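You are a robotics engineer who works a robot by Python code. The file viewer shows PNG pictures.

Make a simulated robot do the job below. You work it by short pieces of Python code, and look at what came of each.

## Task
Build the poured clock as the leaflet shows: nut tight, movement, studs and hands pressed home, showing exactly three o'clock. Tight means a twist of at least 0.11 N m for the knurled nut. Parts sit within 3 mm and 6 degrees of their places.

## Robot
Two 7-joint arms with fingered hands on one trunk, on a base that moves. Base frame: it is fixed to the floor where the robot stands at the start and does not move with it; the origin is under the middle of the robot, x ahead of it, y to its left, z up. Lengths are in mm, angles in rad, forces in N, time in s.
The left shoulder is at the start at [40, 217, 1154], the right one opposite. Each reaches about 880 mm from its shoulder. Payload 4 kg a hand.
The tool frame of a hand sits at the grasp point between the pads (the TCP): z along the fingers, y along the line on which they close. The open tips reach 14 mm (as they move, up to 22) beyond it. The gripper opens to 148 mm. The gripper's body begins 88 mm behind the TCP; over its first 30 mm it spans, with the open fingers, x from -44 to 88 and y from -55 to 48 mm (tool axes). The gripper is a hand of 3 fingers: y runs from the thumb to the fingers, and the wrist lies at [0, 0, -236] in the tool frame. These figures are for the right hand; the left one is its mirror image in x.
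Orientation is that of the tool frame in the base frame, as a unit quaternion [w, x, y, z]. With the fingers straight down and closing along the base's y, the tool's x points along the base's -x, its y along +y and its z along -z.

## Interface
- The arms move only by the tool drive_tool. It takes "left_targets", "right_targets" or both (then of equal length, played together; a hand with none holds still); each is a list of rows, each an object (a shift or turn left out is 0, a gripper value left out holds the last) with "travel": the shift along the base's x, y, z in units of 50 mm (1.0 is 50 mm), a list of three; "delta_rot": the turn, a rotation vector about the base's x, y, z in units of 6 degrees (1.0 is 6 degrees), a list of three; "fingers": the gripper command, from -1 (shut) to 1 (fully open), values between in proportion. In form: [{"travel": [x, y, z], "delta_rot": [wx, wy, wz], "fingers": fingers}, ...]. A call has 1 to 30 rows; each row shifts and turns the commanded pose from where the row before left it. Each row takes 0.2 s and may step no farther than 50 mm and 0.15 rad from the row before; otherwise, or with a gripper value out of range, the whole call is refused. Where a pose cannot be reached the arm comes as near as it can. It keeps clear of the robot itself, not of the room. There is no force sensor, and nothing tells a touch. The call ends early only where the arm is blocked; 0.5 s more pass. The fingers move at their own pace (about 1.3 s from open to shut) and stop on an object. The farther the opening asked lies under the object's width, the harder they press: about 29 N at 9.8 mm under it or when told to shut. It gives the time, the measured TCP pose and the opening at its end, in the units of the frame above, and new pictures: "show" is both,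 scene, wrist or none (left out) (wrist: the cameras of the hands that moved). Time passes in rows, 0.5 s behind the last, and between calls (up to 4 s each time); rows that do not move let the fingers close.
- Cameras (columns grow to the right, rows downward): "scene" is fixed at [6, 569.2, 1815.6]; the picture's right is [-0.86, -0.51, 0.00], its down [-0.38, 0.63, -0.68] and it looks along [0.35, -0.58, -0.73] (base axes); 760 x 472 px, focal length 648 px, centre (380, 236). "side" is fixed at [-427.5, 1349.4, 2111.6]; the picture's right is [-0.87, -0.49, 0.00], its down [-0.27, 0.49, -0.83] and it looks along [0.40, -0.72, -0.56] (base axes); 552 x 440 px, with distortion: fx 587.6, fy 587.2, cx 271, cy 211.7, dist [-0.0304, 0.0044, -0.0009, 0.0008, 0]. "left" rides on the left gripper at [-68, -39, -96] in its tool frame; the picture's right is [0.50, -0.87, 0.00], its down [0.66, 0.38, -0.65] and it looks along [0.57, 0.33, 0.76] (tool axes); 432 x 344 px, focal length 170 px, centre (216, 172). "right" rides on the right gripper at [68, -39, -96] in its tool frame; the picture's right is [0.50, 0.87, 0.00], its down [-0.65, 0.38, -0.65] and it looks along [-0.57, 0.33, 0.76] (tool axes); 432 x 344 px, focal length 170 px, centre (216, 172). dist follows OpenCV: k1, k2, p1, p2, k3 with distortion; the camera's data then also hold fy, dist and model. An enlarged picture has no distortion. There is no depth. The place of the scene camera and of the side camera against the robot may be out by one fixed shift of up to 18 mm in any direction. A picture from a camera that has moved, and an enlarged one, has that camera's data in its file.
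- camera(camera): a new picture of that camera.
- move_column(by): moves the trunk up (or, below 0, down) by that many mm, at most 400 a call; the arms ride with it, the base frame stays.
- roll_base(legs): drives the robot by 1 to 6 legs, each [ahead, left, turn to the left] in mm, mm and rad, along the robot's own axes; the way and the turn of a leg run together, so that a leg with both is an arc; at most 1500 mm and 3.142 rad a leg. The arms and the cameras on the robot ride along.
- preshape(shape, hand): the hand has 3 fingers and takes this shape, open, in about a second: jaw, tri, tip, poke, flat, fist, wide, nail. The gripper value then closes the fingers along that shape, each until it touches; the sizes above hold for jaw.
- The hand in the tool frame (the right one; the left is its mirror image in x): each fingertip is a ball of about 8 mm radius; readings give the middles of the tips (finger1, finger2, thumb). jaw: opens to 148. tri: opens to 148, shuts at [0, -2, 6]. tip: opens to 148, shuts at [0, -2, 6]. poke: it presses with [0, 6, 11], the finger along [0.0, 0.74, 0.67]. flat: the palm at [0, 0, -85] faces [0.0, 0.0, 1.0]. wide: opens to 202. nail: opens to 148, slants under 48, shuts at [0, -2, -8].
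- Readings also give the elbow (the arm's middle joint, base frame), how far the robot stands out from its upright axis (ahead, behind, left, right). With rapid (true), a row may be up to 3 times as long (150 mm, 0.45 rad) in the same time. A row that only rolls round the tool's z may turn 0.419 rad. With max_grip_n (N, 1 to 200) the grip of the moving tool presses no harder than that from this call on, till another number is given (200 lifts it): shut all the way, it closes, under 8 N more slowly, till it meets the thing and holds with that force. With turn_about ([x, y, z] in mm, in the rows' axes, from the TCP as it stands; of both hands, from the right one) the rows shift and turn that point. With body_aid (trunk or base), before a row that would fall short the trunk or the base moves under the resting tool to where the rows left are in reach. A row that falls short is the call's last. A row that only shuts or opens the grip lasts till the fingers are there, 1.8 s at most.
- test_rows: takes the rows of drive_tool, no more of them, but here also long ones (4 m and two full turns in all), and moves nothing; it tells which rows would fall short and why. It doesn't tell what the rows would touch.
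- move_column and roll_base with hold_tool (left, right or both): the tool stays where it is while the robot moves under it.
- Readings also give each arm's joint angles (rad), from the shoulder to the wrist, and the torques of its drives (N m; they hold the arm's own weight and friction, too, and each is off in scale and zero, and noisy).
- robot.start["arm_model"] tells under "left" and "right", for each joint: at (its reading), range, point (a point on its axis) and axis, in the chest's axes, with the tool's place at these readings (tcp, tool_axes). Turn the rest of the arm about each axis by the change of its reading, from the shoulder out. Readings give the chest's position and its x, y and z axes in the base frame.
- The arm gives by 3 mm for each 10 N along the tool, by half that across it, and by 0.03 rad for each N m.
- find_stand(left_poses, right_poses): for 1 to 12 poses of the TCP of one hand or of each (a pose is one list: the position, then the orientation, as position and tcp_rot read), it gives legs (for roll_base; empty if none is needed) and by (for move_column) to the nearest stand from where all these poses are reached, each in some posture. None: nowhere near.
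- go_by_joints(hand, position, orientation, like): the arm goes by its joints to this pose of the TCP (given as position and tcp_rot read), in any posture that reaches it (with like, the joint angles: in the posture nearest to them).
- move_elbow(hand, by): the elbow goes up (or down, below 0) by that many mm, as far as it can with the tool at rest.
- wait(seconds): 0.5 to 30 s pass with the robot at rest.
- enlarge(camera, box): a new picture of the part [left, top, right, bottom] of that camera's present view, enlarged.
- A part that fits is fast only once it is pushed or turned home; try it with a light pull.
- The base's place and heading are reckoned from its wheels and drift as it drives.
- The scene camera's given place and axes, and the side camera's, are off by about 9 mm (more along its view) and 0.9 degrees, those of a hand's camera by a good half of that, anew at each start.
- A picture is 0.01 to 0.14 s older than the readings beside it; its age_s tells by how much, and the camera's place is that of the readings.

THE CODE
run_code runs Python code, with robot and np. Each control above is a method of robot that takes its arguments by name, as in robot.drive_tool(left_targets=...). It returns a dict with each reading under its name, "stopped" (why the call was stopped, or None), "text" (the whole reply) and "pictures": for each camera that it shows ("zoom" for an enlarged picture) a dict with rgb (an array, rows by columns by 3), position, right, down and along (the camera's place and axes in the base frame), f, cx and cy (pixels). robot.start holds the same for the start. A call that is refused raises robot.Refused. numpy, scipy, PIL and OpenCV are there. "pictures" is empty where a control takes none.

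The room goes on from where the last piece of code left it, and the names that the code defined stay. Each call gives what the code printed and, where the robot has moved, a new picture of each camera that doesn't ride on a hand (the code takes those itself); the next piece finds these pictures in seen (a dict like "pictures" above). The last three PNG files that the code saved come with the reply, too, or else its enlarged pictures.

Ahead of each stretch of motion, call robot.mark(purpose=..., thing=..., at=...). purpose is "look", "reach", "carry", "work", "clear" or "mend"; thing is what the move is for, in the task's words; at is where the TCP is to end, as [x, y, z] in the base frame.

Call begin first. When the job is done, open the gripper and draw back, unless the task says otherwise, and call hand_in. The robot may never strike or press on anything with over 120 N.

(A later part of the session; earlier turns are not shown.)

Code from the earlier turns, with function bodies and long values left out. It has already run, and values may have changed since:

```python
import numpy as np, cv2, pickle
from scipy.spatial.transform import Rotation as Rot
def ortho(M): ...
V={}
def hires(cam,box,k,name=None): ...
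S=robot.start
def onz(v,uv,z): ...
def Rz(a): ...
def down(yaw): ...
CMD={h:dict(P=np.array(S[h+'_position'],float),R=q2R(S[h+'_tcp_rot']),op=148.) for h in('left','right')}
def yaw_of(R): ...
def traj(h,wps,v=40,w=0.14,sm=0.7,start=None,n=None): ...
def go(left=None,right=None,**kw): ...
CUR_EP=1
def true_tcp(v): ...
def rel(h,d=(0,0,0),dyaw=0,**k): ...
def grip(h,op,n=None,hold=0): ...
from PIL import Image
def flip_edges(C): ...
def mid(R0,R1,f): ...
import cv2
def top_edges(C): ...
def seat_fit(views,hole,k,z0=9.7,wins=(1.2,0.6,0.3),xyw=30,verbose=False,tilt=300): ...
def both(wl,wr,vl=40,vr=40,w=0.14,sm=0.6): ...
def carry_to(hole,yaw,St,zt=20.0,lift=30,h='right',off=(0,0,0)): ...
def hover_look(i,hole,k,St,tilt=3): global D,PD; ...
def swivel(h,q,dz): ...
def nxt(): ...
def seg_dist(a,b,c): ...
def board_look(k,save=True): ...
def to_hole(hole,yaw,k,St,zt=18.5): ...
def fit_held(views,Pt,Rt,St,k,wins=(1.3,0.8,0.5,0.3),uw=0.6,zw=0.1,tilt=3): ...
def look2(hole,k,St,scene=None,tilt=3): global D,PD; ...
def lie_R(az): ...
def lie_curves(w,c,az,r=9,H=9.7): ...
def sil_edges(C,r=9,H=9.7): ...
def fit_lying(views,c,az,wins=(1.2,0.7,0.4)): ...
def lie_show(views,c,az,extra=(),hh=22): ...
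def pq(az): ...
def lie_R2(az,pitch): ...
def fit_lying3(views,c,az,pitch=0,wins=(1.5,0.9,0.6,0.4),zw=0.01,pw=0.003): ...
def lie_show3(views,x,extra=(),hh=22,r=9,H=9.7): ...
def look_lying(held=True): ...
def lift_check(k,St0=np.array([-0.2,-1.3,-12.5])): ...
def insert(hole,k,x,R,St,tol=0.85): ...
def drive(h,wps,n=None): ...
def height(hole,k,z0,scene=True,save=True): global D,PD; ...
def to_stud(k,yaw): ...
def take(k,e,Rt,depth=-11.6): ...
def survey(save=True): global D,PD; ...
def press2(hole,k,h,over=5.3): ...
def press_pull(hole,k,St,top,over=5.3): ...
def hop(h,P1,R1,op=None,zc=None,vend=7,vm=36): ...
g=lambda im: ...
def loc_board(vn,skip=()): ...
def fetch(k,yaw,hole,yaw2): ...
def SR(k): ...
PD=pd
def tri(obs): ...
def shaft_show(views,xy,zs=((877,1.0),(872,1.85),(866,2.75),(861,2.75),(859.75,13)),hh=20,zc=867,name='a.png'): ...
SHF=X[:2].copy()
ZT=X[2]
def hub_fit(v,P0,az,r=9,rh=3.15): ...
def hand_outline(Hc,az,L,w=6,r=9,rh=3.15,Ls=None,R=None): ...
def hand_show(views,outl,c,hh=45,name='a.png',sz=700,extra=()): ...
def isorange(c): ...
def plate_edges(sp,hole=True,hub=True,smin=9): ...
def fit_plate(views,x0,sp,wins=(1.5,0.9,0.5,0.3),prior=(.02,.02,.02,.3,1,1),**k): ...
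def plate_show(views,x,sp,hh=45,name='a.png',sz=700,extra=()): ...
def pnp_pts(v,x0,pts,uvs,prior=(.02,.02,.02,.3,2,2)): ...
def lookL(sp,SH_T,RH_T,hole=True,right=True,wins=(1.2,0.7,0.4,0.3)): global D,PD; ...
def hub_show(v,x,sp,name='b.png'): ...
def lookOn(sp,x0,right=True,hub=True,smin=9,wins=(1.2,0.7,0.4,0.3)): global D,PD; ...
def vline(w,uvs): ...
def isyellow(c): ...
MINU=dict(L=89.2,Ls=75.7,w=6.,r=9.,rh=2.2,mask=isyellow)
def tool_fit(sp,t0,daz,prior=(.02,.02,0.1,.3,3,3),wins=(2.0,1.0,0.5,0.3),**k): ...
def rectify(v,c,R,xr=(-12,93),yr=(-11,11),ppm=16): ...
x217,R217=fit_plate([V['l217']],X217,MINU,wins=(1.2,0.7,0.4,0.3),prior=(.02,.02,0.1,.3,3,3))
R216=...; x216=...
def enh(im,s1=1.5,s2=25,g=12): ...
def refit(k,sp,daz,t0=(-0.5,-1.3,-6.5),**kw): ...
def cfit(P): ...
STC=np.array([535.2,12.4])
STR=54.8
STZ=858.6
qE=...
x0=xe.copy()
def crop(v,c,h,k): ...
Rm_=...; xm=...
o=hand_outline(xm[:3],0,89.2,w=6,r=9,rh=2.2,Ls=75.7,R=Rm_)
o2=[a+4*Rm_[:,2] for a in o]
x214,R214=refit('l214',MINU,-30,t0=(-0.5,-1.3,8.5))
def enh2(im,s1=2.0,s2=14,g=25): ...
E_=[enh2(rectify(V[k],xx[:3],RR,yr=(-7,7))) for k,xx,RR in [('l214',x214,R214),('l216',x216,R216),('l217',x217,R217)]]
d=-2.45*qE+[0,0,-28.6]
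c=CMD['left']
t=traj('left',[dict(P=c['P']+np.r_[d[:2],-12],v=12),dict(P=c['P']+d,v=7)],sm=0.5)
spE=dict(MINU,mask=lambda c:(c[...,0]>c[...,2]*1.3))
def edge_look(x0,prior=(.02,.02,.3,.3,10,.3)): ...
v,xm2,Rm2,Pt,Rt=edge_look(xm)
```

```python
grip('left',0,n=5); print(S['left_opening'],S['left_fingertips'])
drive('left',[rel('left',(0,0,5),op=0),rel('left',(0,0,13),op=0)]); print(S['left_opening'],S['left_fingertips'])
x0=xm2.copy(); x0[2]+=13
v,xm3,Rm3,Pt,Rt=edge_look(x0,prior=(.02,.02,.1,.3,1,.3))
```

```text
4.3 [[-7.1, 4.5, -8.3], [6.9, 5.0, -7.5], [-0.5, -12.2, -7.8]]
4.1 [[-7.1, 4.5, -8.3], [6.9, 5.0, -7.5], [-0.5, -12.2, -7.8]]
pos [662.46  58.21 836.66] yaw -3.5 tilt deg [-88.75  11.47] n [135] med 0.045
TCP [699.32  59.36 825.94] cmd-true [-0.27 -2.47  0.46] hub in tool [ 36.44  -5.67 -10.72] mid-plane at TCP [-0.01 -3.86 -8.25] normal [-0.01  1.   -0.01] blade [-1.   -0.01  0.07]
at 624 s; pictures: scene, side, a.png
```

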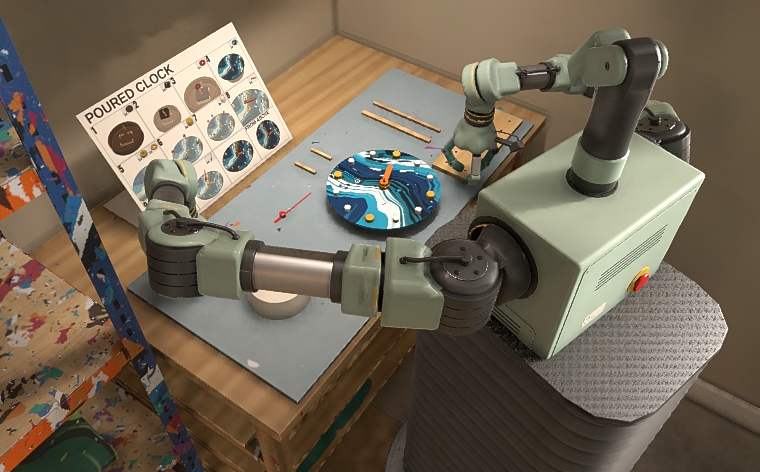

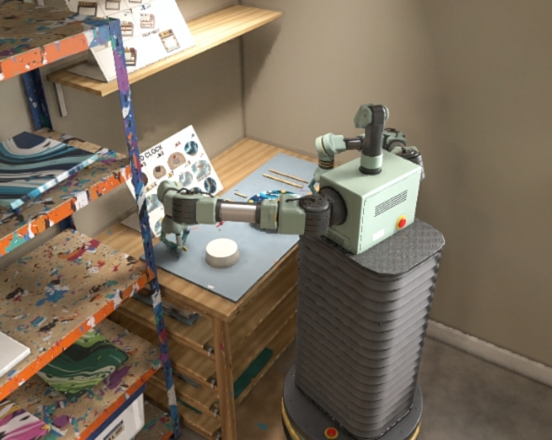

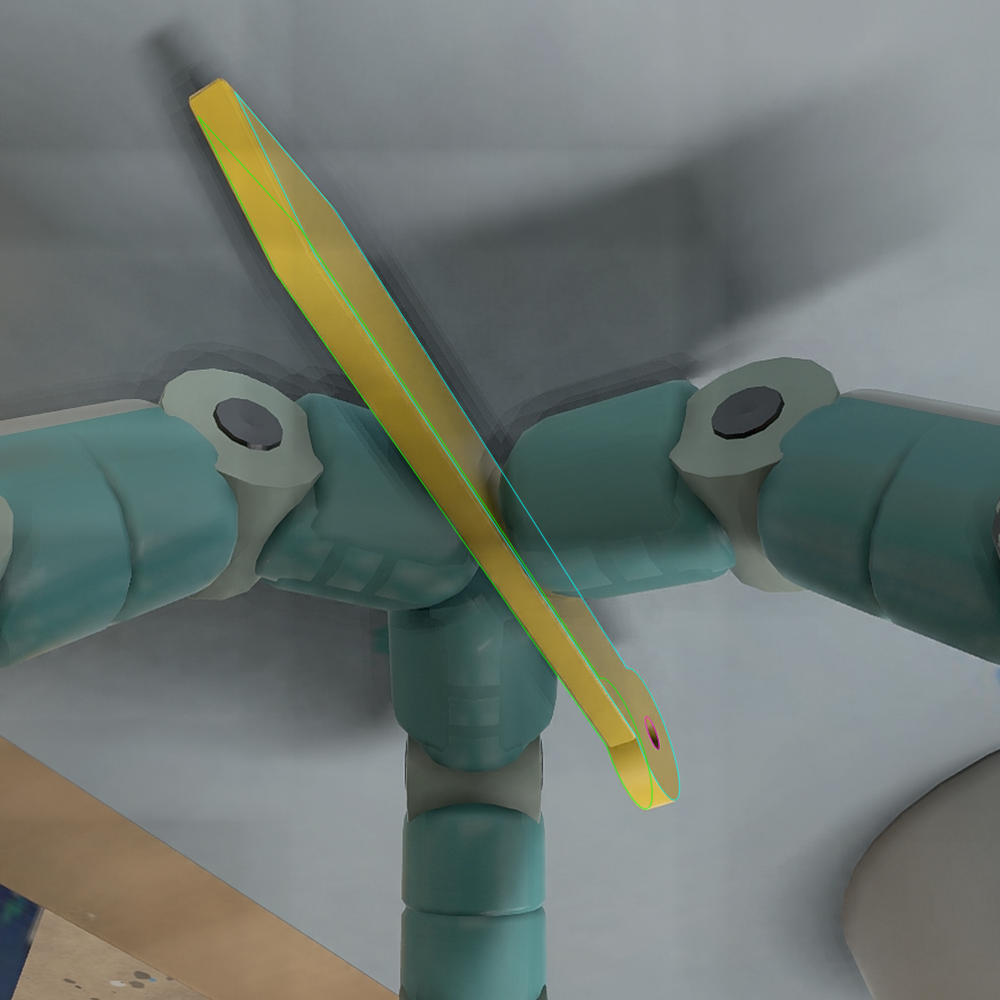

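```python
sc=seen['scene']; s0=hires('scene',[250,280,420,420],2)
print('mat near edge',onz(s0,((297-250)*2,(402-280)*2),814),onz(s0,((385-250)*2,(312-280)*2),814))
AZS=14.0; pS=np.array([np.cos(np.radians(AZS)),np.sin(np.radians(AZS)),0]); qS=np.array([-pS[1],pS[0],0])
HT_E=Rt.T@(xm3[:3]-Pt); RT_E=Rt.T@Rm3           # near face's hub centre and axes in the tool
R1=Rot.from_rotvec(-qS*np.radians(2.6)).as_matrix()@down(AZS-0.5)
hub=np.r_[STC,STZ+6+5]-(STR+18)*pS-(8+2)*qS
P1=hub-R1@HT_E+[0.3,-1.5,0.4]; print(P1,R1@RT_E)
c=CMD['left']; P0=c['P']; u=np.r_[(P1-P0)[:2],0]; u/=np.linalg.norm(u)
w=[dict(P=P0+[0,0,16],v=16),dict(P=np.r_[P0[:2],872]+u*22,R=mid(c['R'],R1,0.1),v=26),dict(P=np.r_[P1[:2],874]-u*16,R=mid(c['R'],R1,0.96),v=32),dict(P=P1+[0,0,4],R=R1,v=14),dict(P=P1,v=7)]
t=traj('left',w,sm=0.6)
for a in t: a['op']=0
print([np.round(a['P']).tolist() for a in t])
robot.mark(purpose='mend',thing='yellow minute hand (to the stand, hub overhanging, for a deeper grip)',at=[float(q) for q in P1])
r=go(left=t); print(S['left_position'],S['left_opening'],S['left_joint angles'])
def x6(c,R):
    # pose6 parameters of a frame
    z=R[:,2]; ax=np.cross([0,0,1],z); rv=ax/np.linalg.norm(ax)*np.arccos(z[2]); Y=Rot.from_rotvec(rv).as_matrix().T@R
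    return np.r_[c,np.arctan2(Y[1,0],Y[0,0]),rv[:2]]
v,xm4,Rm4,Pt,Rt=edge_look(x6(hub,R1@RT_E),prior=(.02,.02,.1,.3,1,.3))
Image.fromarray(cv2.resize(v['rgb'],None,fx=0.6,fy=0.6,interpolation=cv2.INTER_AREA)).save('b.png')
```

```text
mat near edge [371.79 183.56 814.  ] [338.19 -56.69 814.  ]
[501.82  -2.29 860.95] [[ 0.97 -0.02 -0.23]
 [ 0.23  0.01  0.97]
 [-0.02 -1.    0.01]]
[[699.0, 57.0, 832.0], [695.0, 56.0, 845.0], [683.0, 52.0, 861.0], [662.0, 46.0, 871.0], [634.0, 37.0, 873.0], [606.0, 29.0, 873.0], [577.0, 20.0, 873.0], [549.0, 12.0, 874.0], [524.0, 4.0, 873.0], [509.0, -0.0, 868.0], [503.0, -2.0, 863.0], [502.0, -2.0, 861.0]]
[502.9, -1.1, 860.2] 4.2 [1.712, 0.972, -1.972, 2.229, -2.185, 1.552, -0.168]
pos [466.91 -14.87 868.89] yaw 14.9 tilt deg [-86.13 -21.3 ] n [131] med 0.044
TCP [501.16  -0.   860.11] cmd-true [ 0.66 -2.28  0.83] hub in tool [ 36.36  -6.41 -10.39] mid-plane at TCP [ 0.01 -4.18 -8.19] normal [ 0.    1.   -0.02] blade [-1.    0.01  0.06]
at 627 s; pictures: scene, side, a.png, b.png
```

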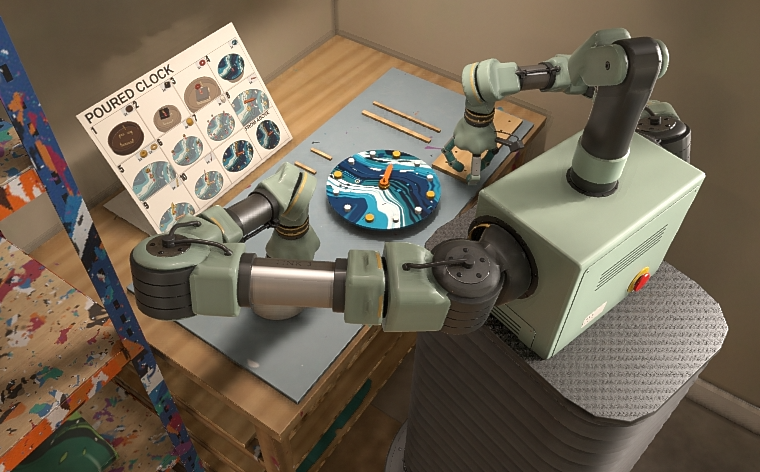

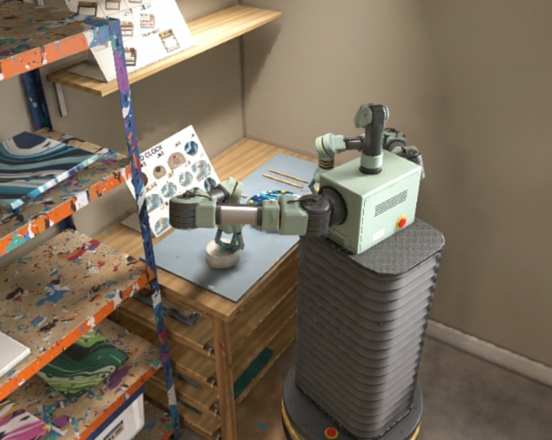

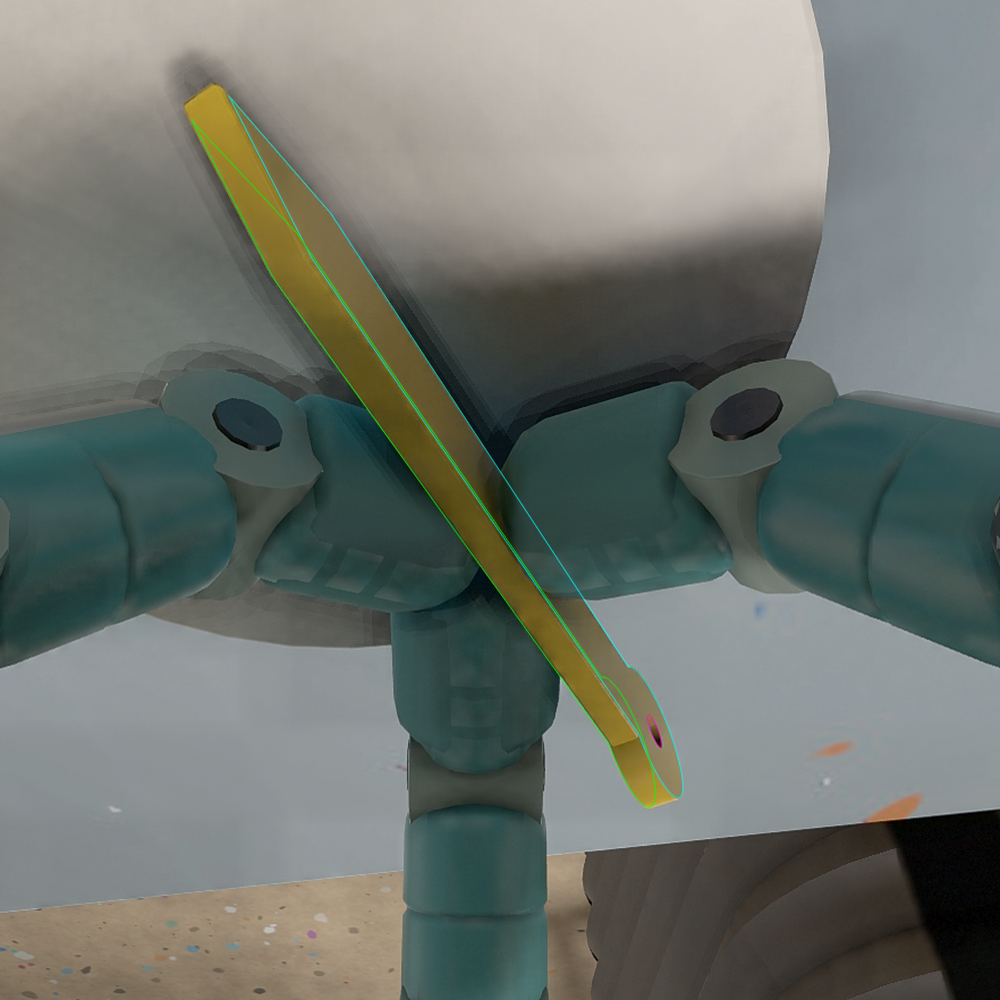

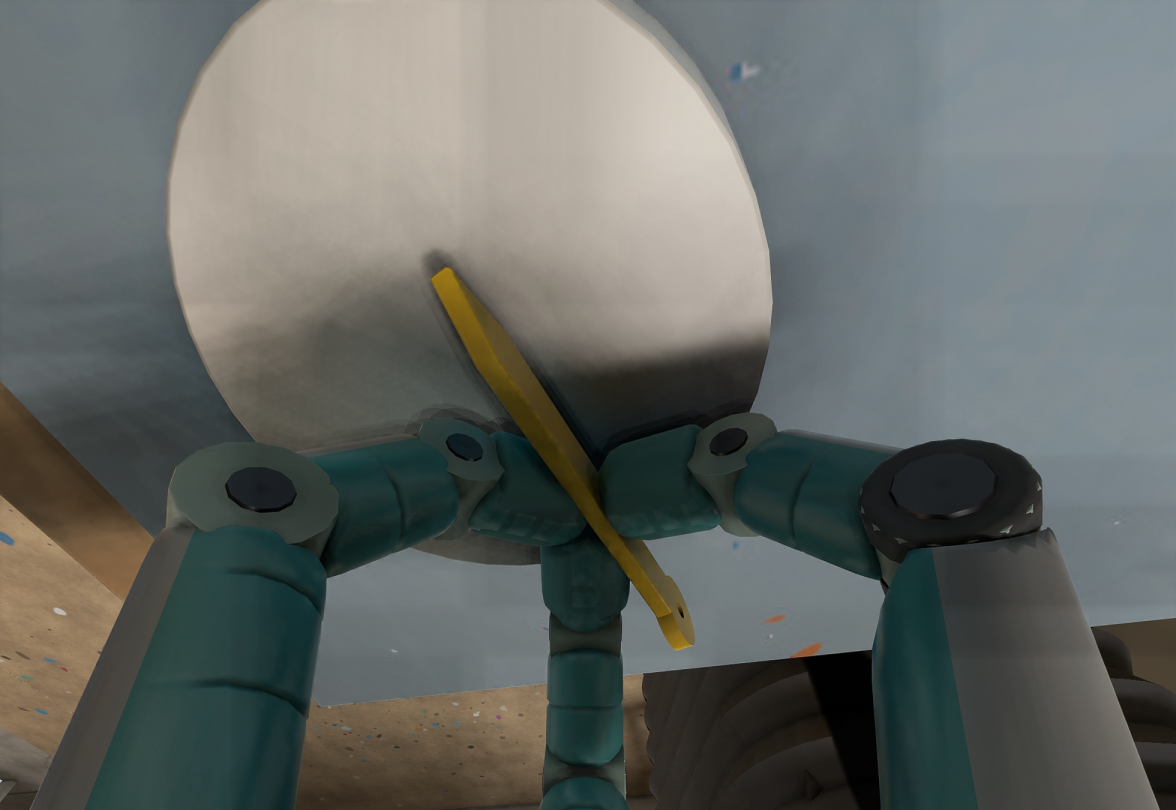

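```python
pts=np.array([(168,200),(201,75),(258,3),(712,108),(768,245),(772,300),(756,398),(248,436),(188,332),(415,548),(480,562),(535,565)],float)/0.6
for z in (857,858.6,860):
    c_,r_,e_=cfit(np.array([onz(v,u,z) for u in pts])); print(z,c_,r_,e_)
c_,r_,e_=cfit(np.array([onz(v,u,STZ) for u in pts]))
hm=xm4[:3]+2*Rm4[:,2]; print('hub rel',(hm[:2]-c_)@pS[:2],(hm[:2]-c_)@qS[:2],'lower edge z',[round((hm+Rm4[:,0]*a+Rm4[:,1]*6)[2],2) for a in (18,36,75)])
```

```text
857 [535.63  12.08] 56.06303487589669 0.764320583160476
858.6 [536.15  11.52] 55.14374834138987 0.7517877329214357
860 [536.6   11.04] 54.33937262369425 0.7408214889560583
hub rel -73.55722374017003 -6.862352058527371 lower edge z [np.float64(862.62), np.float64(862.3), np.float64(861.6)]
at 627 s; pictures: none, as the robot has not moved
```

```python
drive('left',[rel('left',(0,0,-2.8),op=0)])
grip('left',40)
c=CMD['left']; P0=c['P']
R2=down(AZS+30); hubF=np.r_[hm[:2]+8*qS[:2],STZ+4]; P2=np.r_[hubF[:2],867.5]-R2@np.array([-0.5,-1.3,0])+[0.6,-2.0,0]
w=[dict(P=P0+5*qS+[0,0,4.2],v=6,op=40),dict(P=P0+13*qS+[0,0,4.4],v=7,op=40),dict(P=P0+22*qS+[0,0,4.6],v=3.5,op=40),dict(P=P0+22*qS-4*pS+[0,0,11],R=mid(c['R'],R2,0.1),v=8,op=40),dict(P=P2,R=R2,v=12,op=28)]
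t=traj('left',w,sm=0.45); print(len(t),P2)
r=go(left=t); print(S['left_position'],S['left_opening'],S['left_joint angles'])
v=hires('left',[20,0,412,270],5,'l%d'%nxt()); v['ep']=CUR_EP; v['e']=np.zeros(6)
Image.fromarray(cv2.resize(v['rgb'],None,fx=0.6,fy=0.6,interpolation=cv2.INTER_AREA)).save('b.png')
```

```text
11 [463.84  -6.58 867.5 ]
[464.9, -5.9, 868.0] 28.3 [1.637, 0.983, -1.855, 2.33, -2.204, 1.648, 0.415]
at 631 s; pictures: scene, side, b.png
```

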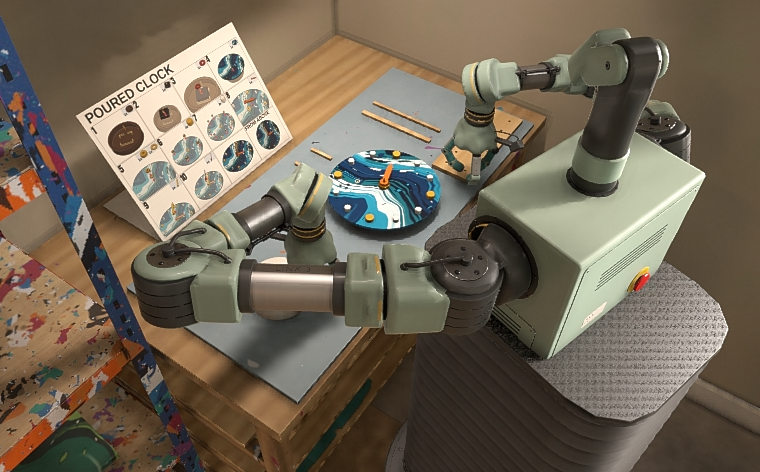

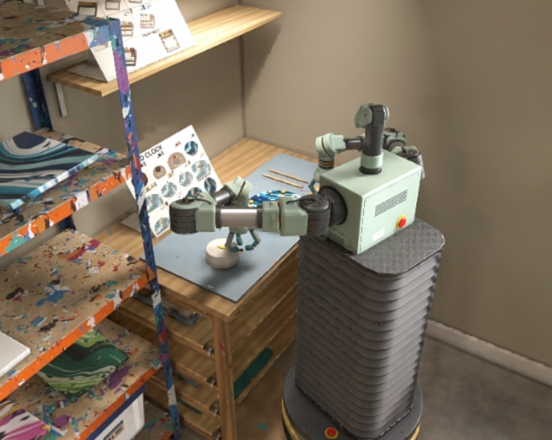

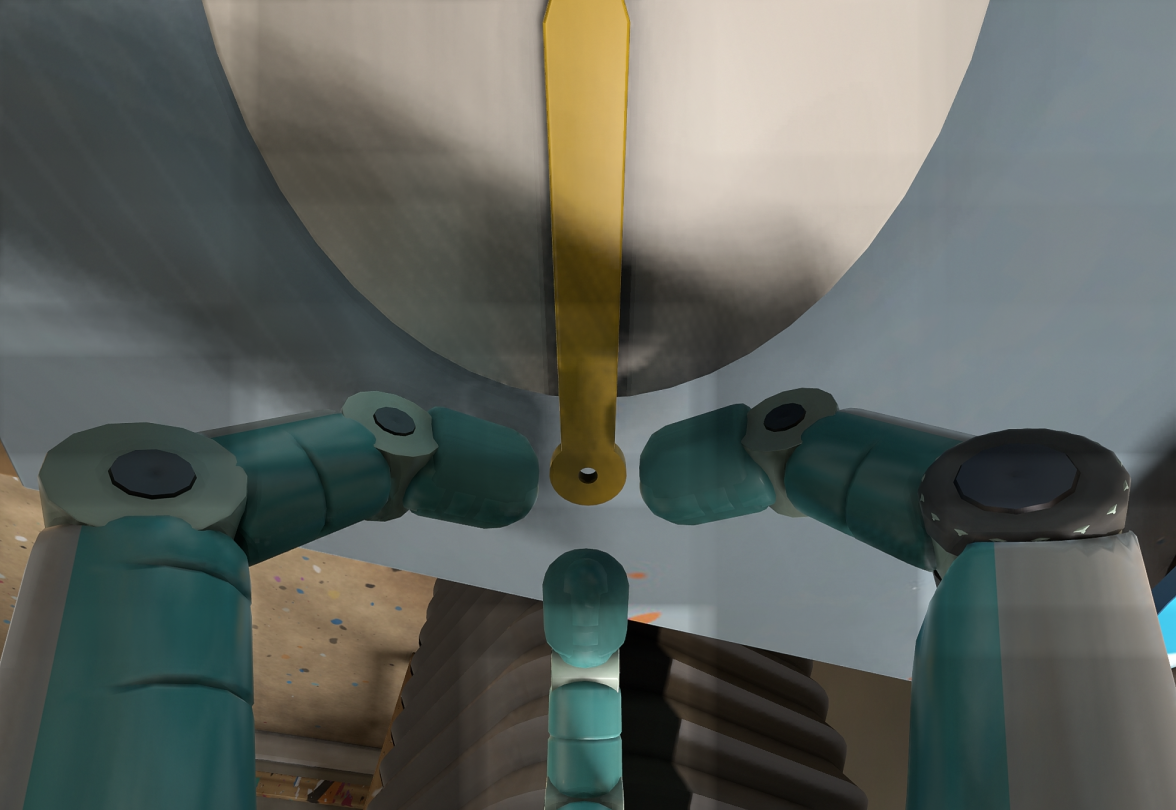

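```python
Pt,Rt=true_tcp(v)
x,R=fit_plate([v],np.r_[hubF,np.radians(AZS),0,0],MINU,wins=(3,2,1.0,0.5,0.3),prior=(.02,.02,0.1,.3,10,10))
t_=Rt.T@(x[:3]-Pt); print('in tool',t_,'daz',np.degrees(x[3])-yaw_of(Rt),'cmd-true',CMD['left']['P']-Pt,'overhang',np.linalg.norm(x[:2]-STC)-STR)
goal=np.array([-0.7,-1.5,-9.7]); d=Rt@(t_-goal); dy=np.degrees(x[3])-yaw_of(Rt)+30; print(d,dy)
c=CMD['left']; R1=Rz(np.radians(dy))@c['R']
t=traj('left',[dict(P=c['P']+np.r_[d[:2],-5],R=R1,v=7),dict(P=c['P']+d,v=5)],sm=0.5)
for a in t: a['op']=28
robot.mark(purpose='reach',thing='yellow minute hand',at=[float(q) for q in t[-1]['P']])
r=go(left=t); print(len(t),S['left_position'],S['left_opening'])
v,x,R,Pt,Rt=tool_fit(MINU,goal,-30)
plate_show([v],x,MINU,hh=55,sz=900)
```

```text
pos [466.15  -5.64 861.99] yaw 14.8 tilt deg [0.01 0.37] n [137] med 0.046
in tool [-1.16 -1.15  4.95] daz -29.33707138463824 cmd-true [-0.67 -0.93  0.56] overhang 16.57234317294197
[  0.1    0.66 -14.65] 0.6629286153617606
4 [464.5, -6.0, 854.5] 26.8
pos [465.41  -4.46 862.97] yaw 14.8 tilt deg [-0.08  0.25] n [132] med 0.047
in tool [ -1.04  -2.   -10.1 ] -29.716726046439014
at 633 s; pictures: scene, side, a.png
```

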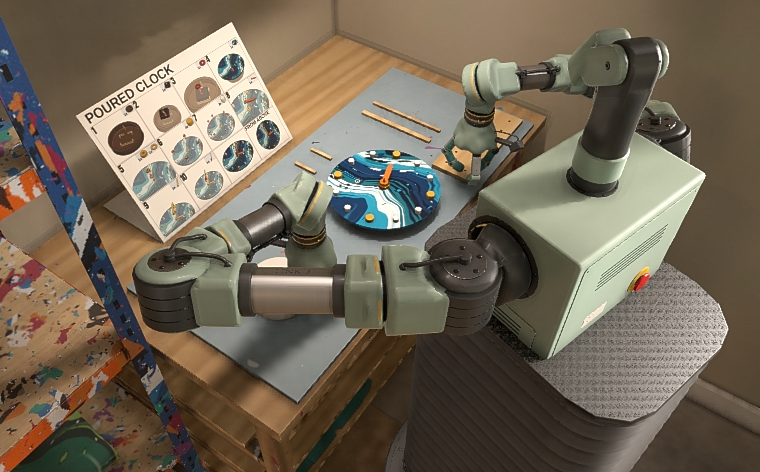

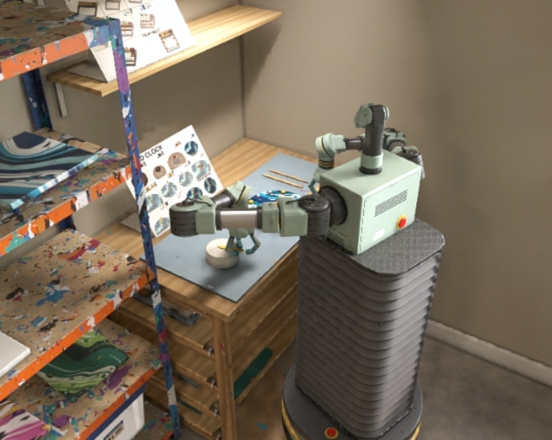

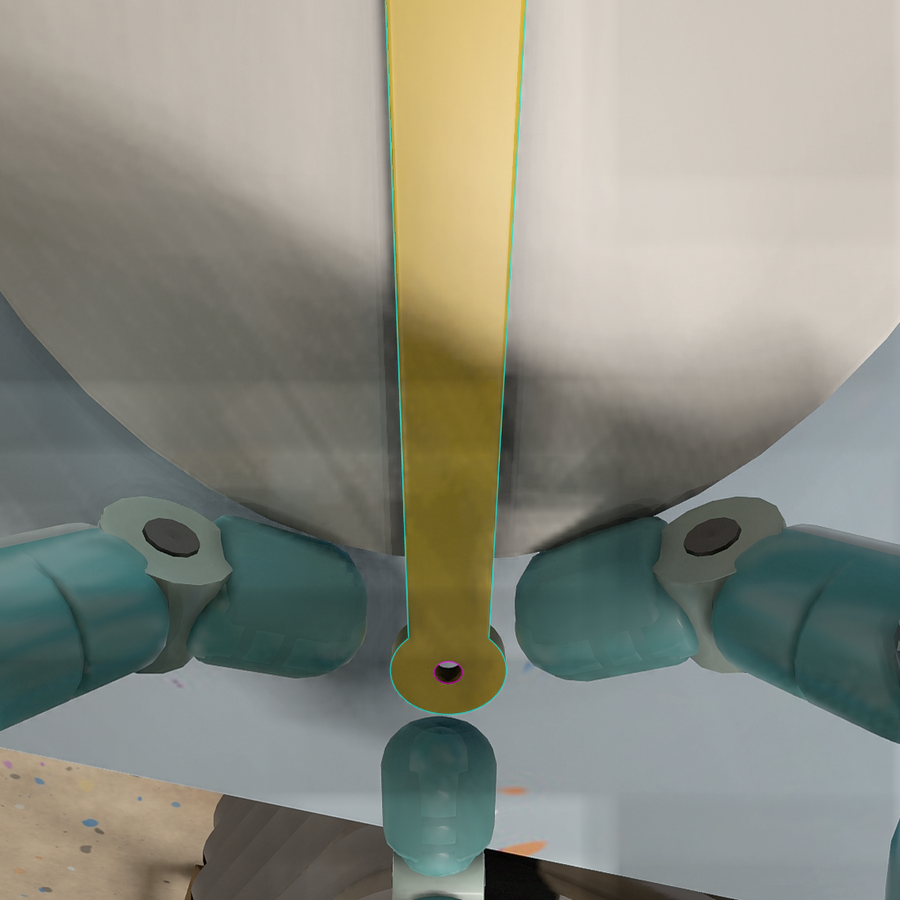

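```python
grip('left',0,n=5); print(S['left_opening'],S['left_fingertips'])
drive('left',[rel('left',(0,0,4),op=0),rel('left',(0,0,12),op=0)]); print(S['left_opening'],S['left_fingertips'])
v,x,R,Pt,Rt=tool_fit(MINU,np.array([-0.8,-1.6,-9.8]),-30)
plate_show([v],x,MINU,hh=55,sz=900)
```

```text
15.3 [[-13.0, 7.1, -8.0], [11.7, 7.1, -8.7], [0.4, -16.4, -7.9]]
15.4 [[-13.0, 7.1, -8.0], [11.7, 7.1, -8.7], [-0.1, -15.8, -8.8]]
pos [473.9   -4.47 883.76] yaw 8.2 tilt deg [ 6.84 22.39] n [60] med 0.034
in tool [ -8.5   -6.31 -18.28] -36.31177921758975
at 634 s; pictures: scene, side, a.png
```

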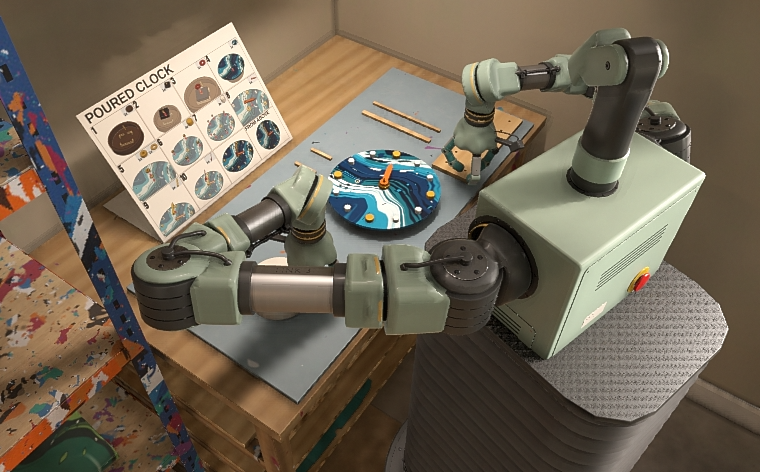

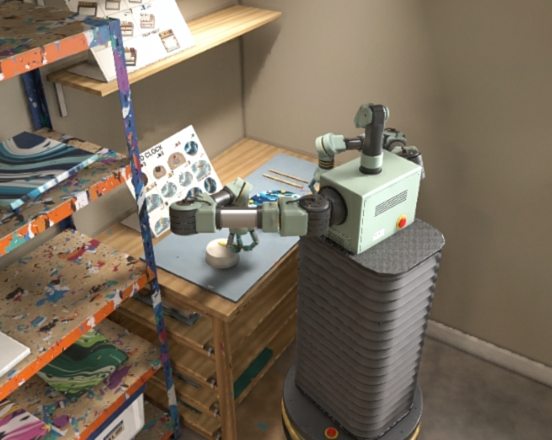

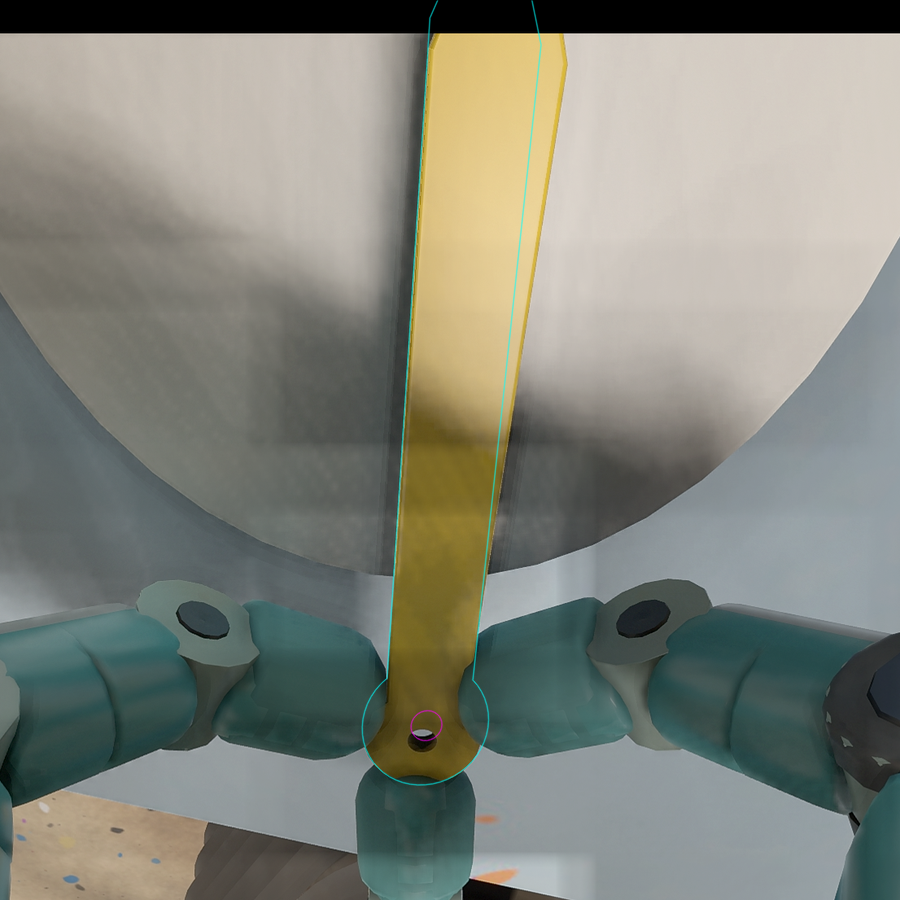

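```python
k=[k for k in V if V[k] is v][0]
x,R=refit(k,MINU,-35.5,t0=(-0.8,-1.6,-9.8))
plate_show([v],x,MINU,hh=55,sz=900); hub_show(v,x,MINU)
```

```text
pos [465.53  -6.12 877.22] yaw 10.2 tilt deg [-0.06  1.45] n [111] med 0.039
l225 (1350, 1960, 3) in tool [ -1.36  -1.58 -11.79] daz -34.3 pitch(tip up) -1.7 roll 0.4 TCP [463.52  -5.97 865.42]
at 634 s; pictures: a.png, b.png
```

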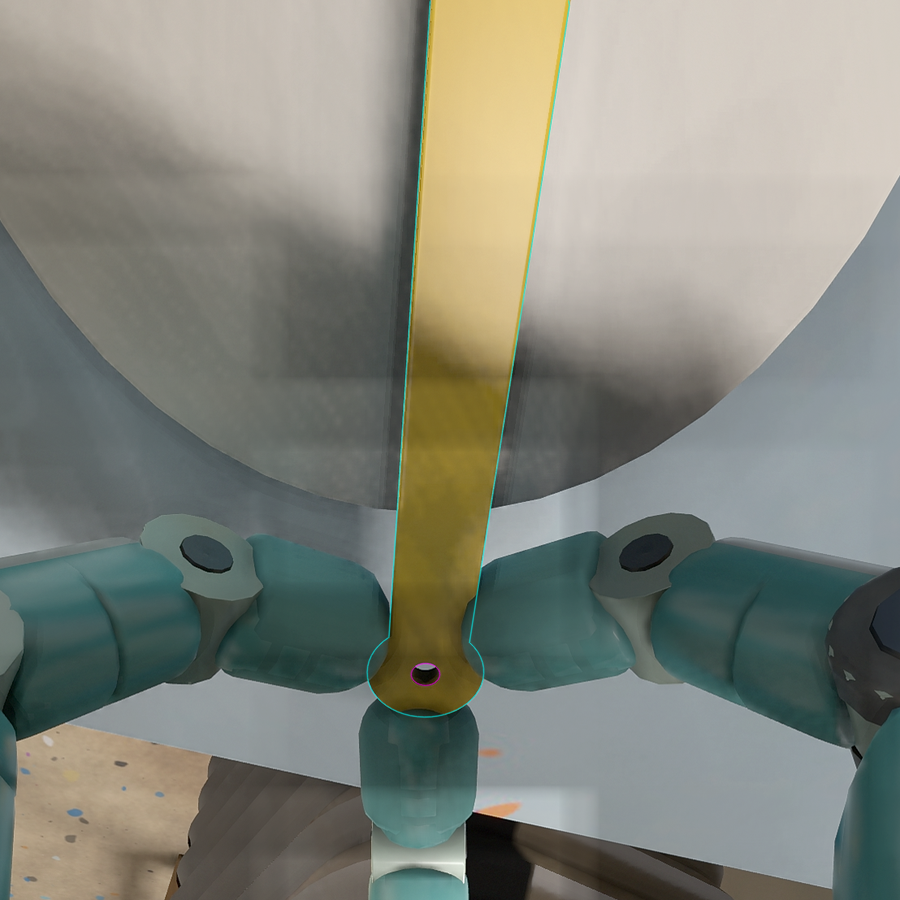

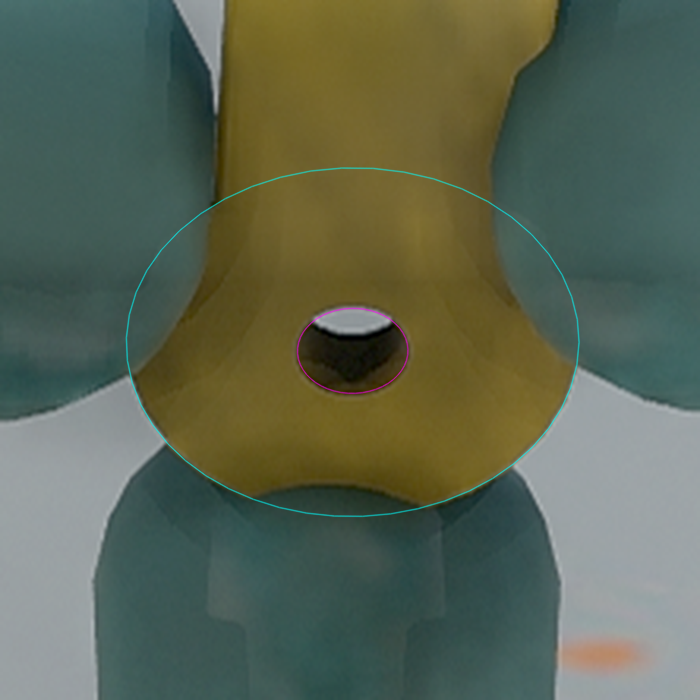

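```python
Pt,Rt=true_tcp(v); SH_T=Rt.T@(x[:3]-Pt); RH_T=Rt.T@R
R1=Rz(PD[3])@RH_T.T; R1=ortho(R1@Rt.T@CMD['left']['R']); P1=np.r_[SHF,ZT+9]-R1@SH_T+[0.3,-0.9,0.4]; print(P1,yaw_of(R1),R1[:,2])
c=CMD['left']; P0=c['P']; u=np.r_[(P1-P0)[:2],0]; u/=np.linalg.norm(u)
w=[dict(P=P0+[0,0,8]+u*3,v=10),dict(P=np.r_[P0[:2],886]+u*50,R=mid(c['R'],R1,0.15),v=26),dict(P=np.r_[P1[:2],889]-u*16,R=mid(c['R'],R1,0.97),v=32),dict(P=P1+[0,0,6],R=R1,v=14),dict(P=P1,v=7)]
t=traj('left',w,sm=0.7)
for a in t: a['op']=0
print(len(t))
robot.mark(purpose='carry',thing='yellow minute hand',at=[float(q) for q in P1])
r=go(left=t); print(S['left_opening'],S['left_joint angles'])
x,R,Pt,Rt=lookL(MINU,SH_T,RH_T,wins=(2,1.2,0.7,0.4,0.3))
```

```text
[ 495.21 -321.98  874.9 ] 48.687924557585845 [ 0.03  0.   -1.  ]
15
15.3 [1.599, 0.106, -1.737, 1.497, -2.073, 1.684, 0.513]
Traceback (most recent call last):
  File "code288", line 11, in <module>
    x,R,Pt,Rt=lookL(MINU,SH_T,RH_T,wins=(2,1.2,0.7,0.4,0.3))
              ~~~~~^^^^^^^^^^^^^^^^^^^^^^^^^^^^^^^^^^^^^^^^^
  File "code250", line 15, in lookL
    pd,res,n=fit_dial2([s],PD,z=850.47,skip=DONE); print('dial',pd[:3],np.degrees(pd[3:]),n)
             ~~~~~~~~~^^^^^^^^^^^^^^^^^^^^^^^^^^^
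  File "code119", line 4, in fit_dial2
    O=[(v,dial_obs(v,pose,search if i==0 else 1.5,**k)) for v in views]
          ~~~~~~~~^^^^^^^^^^^^^^^^^^^^^^^^^^^^^^^^^^^^
  File "code73", line 14, in dial_obs
    Q,r_=ring(w,P,*RR.get(n,(3.02,4.47)),search=search)
                   ^^^^^^
AttributeError: 'numpy.ndarray' object has no attribute 'get'
at 638 s; pictures: scene, side, 7027_zoom.png, 7028_zoom.png, 7029_zoom.png
```

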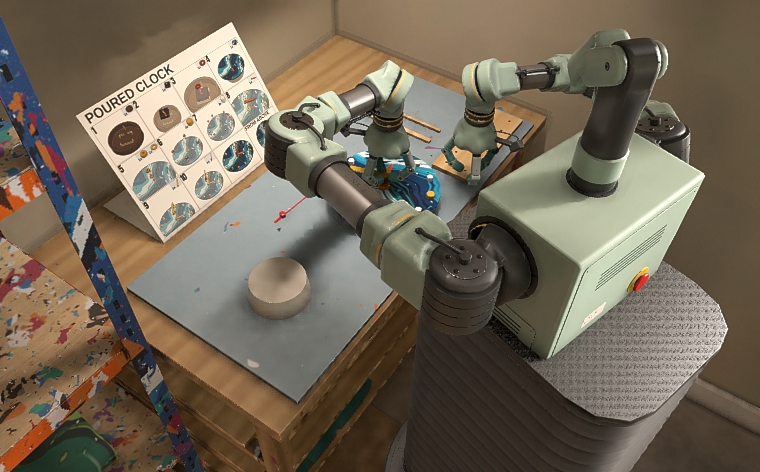

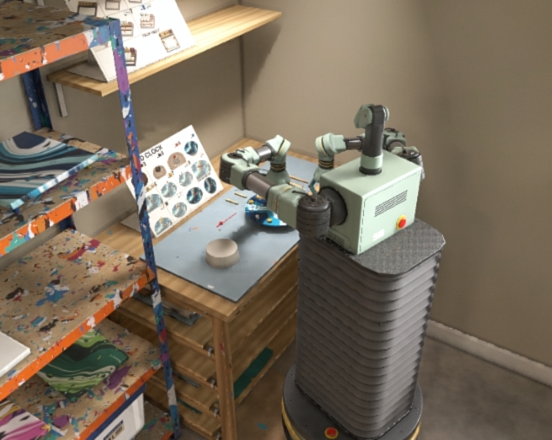

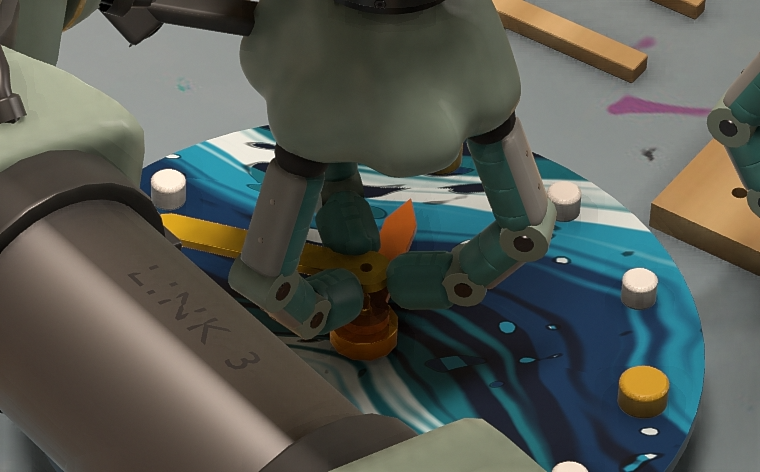

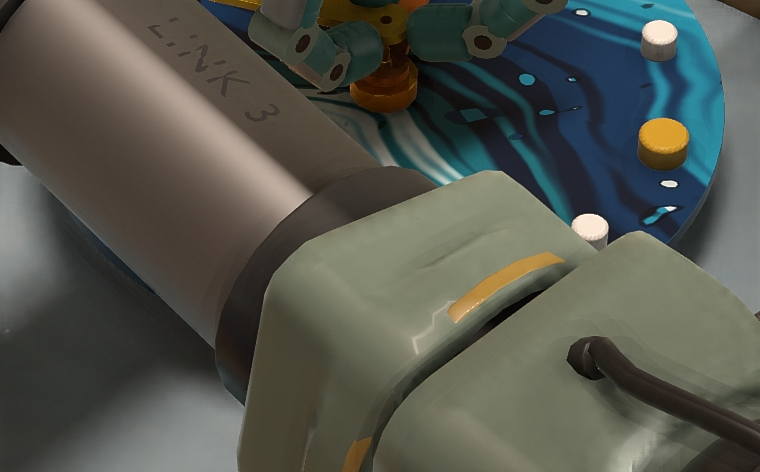

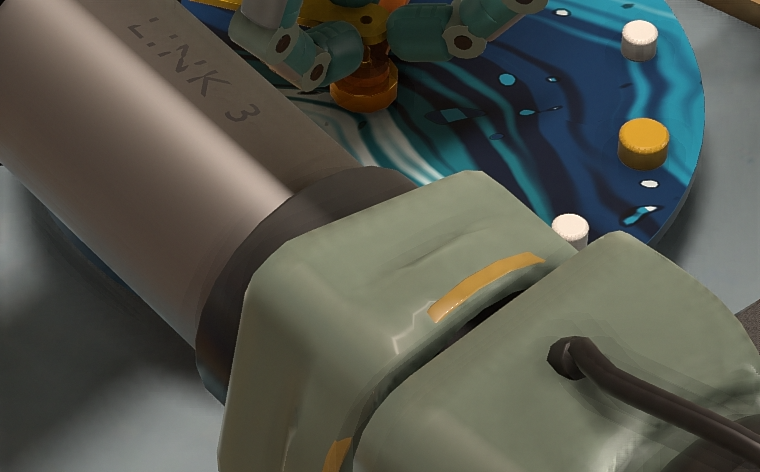

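```python
RR={'dc':(4.63,6.06),'dp':(3.73,5.14)}
x,R,Pt,Rt=lookL(MINU,SH_T,RH_T,wins=(2,1.2,0.7,0.4,0.3))
vL=V[[k for k in V if k[0]=='l'][-1]]; hub_show(vL,x,MINU)
```

```text
dial [ 497.1  -320.56  850.47] [14.25  0.02 -0.06] [12]
l227 n 20 med 0.05 max 0.37 e [-0.26 -0.72 -1.08 -0.87  0.7   0.02]
cmd-true [ 0.62 -0.74  0.86]
pos [ 496.82 -321.09  886.32] yaw 12.4 tilt deg [-1.24  0.93] n [113] med 0.027
hub top - shaft [0.12 0.04] z 886.32 angle from 12: 1.84 in tool [ -1.77  -1.81 -12.22]
at 638 s; pictures: a.png, b.png
```

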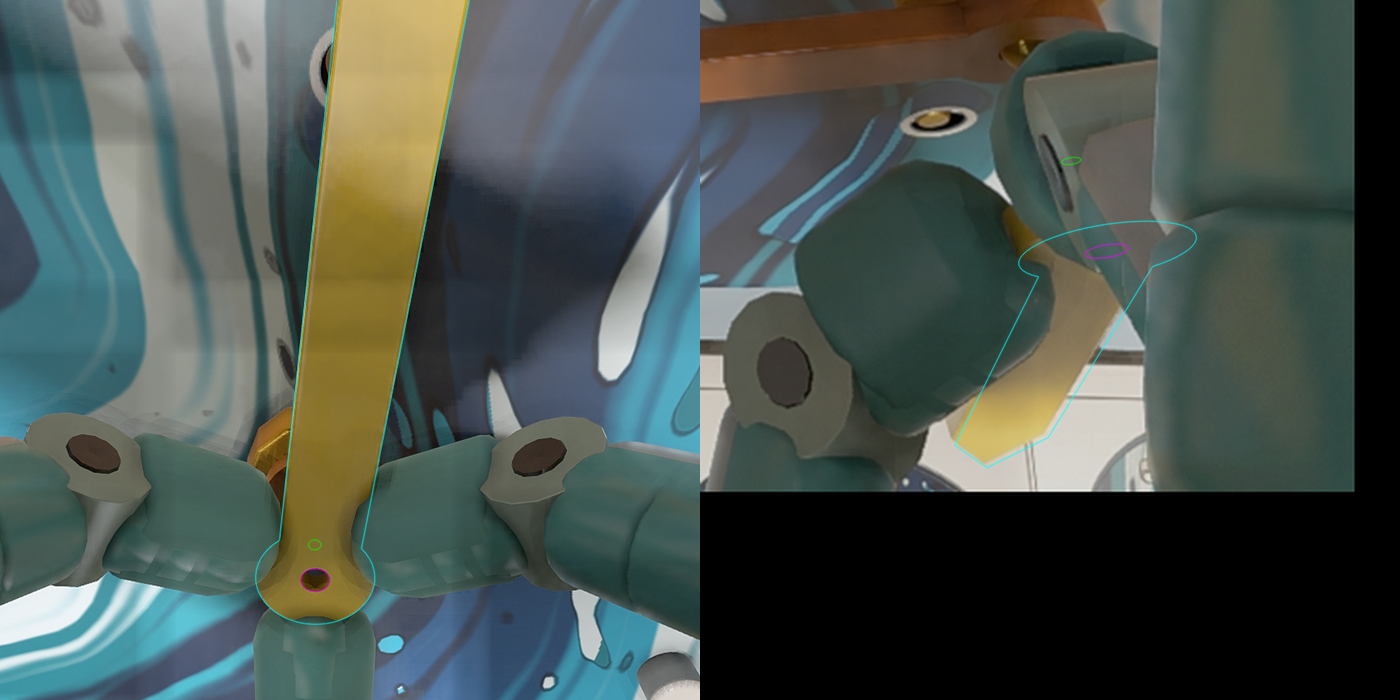

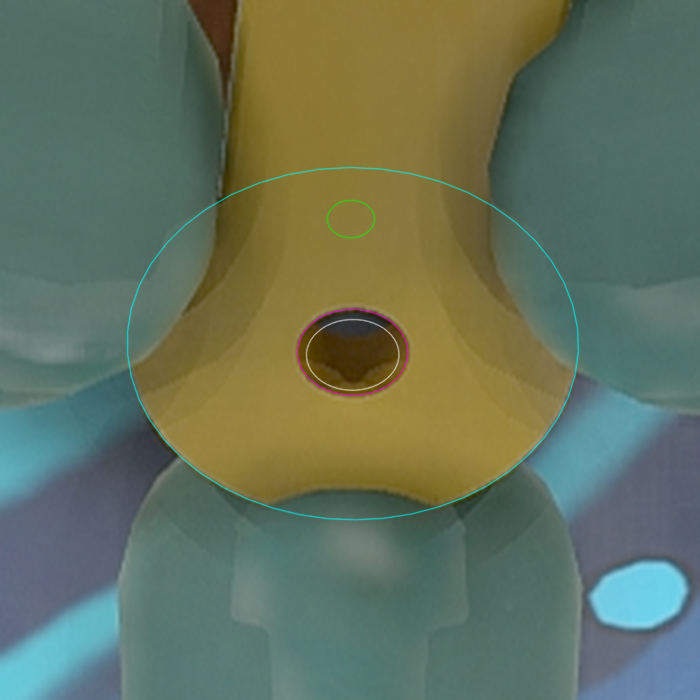

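```python
vR=V['r227']; vL=V['l227']
tipuv=None
xj,Rj=fit_plate([vL,vR],x+[-1.0,-0.3,-1.3,0,0,0],MINU,wins=(1.0,0.6,0.4,0.3),prior=(.02,.02,0.02,.3,1,1))
print('hub-shaft',xj[:2]-SHF,'in tool',Rt.T@(xj[:3]-Pt))
plate_show([vR],xj,MINU,hh=30,sz=900)
xs,Rs=fit_plate([vL,V['sc227']],x+[-1.0,-0.3,-1.3,0,0,0],MINU,wins=(1.0,0.6,0.4,0.3),prior=(.02,.02,0.02,.3,1,1))
print('hub-shaft',xs[:2]-SHF,'in tool',Rt.T@(xs[:3]-Pt))
plate_show([V['sc227']],xs,MINU,hh=55,sz=900,name='b.png')
```

```text
pos [ 496.48 -321.21  885.9 ] yaw 12.3 tilt deg [-1.38  1.03] n [113, 43] med 0.047
hub-shaft [-0.22 -0.08] in tool [ -1.45  -1.63 -11.81]
pos [ 496.54 -321.2   886.01] yaw 12.4 tilt deg [-1.15  0.88] n [113, 74] med 0.047
hub-shaft [-0.16 -0.06] in tool [ -1.5   -1.67 -11.91]
at 638 s; pictures: a.png, b.png
```

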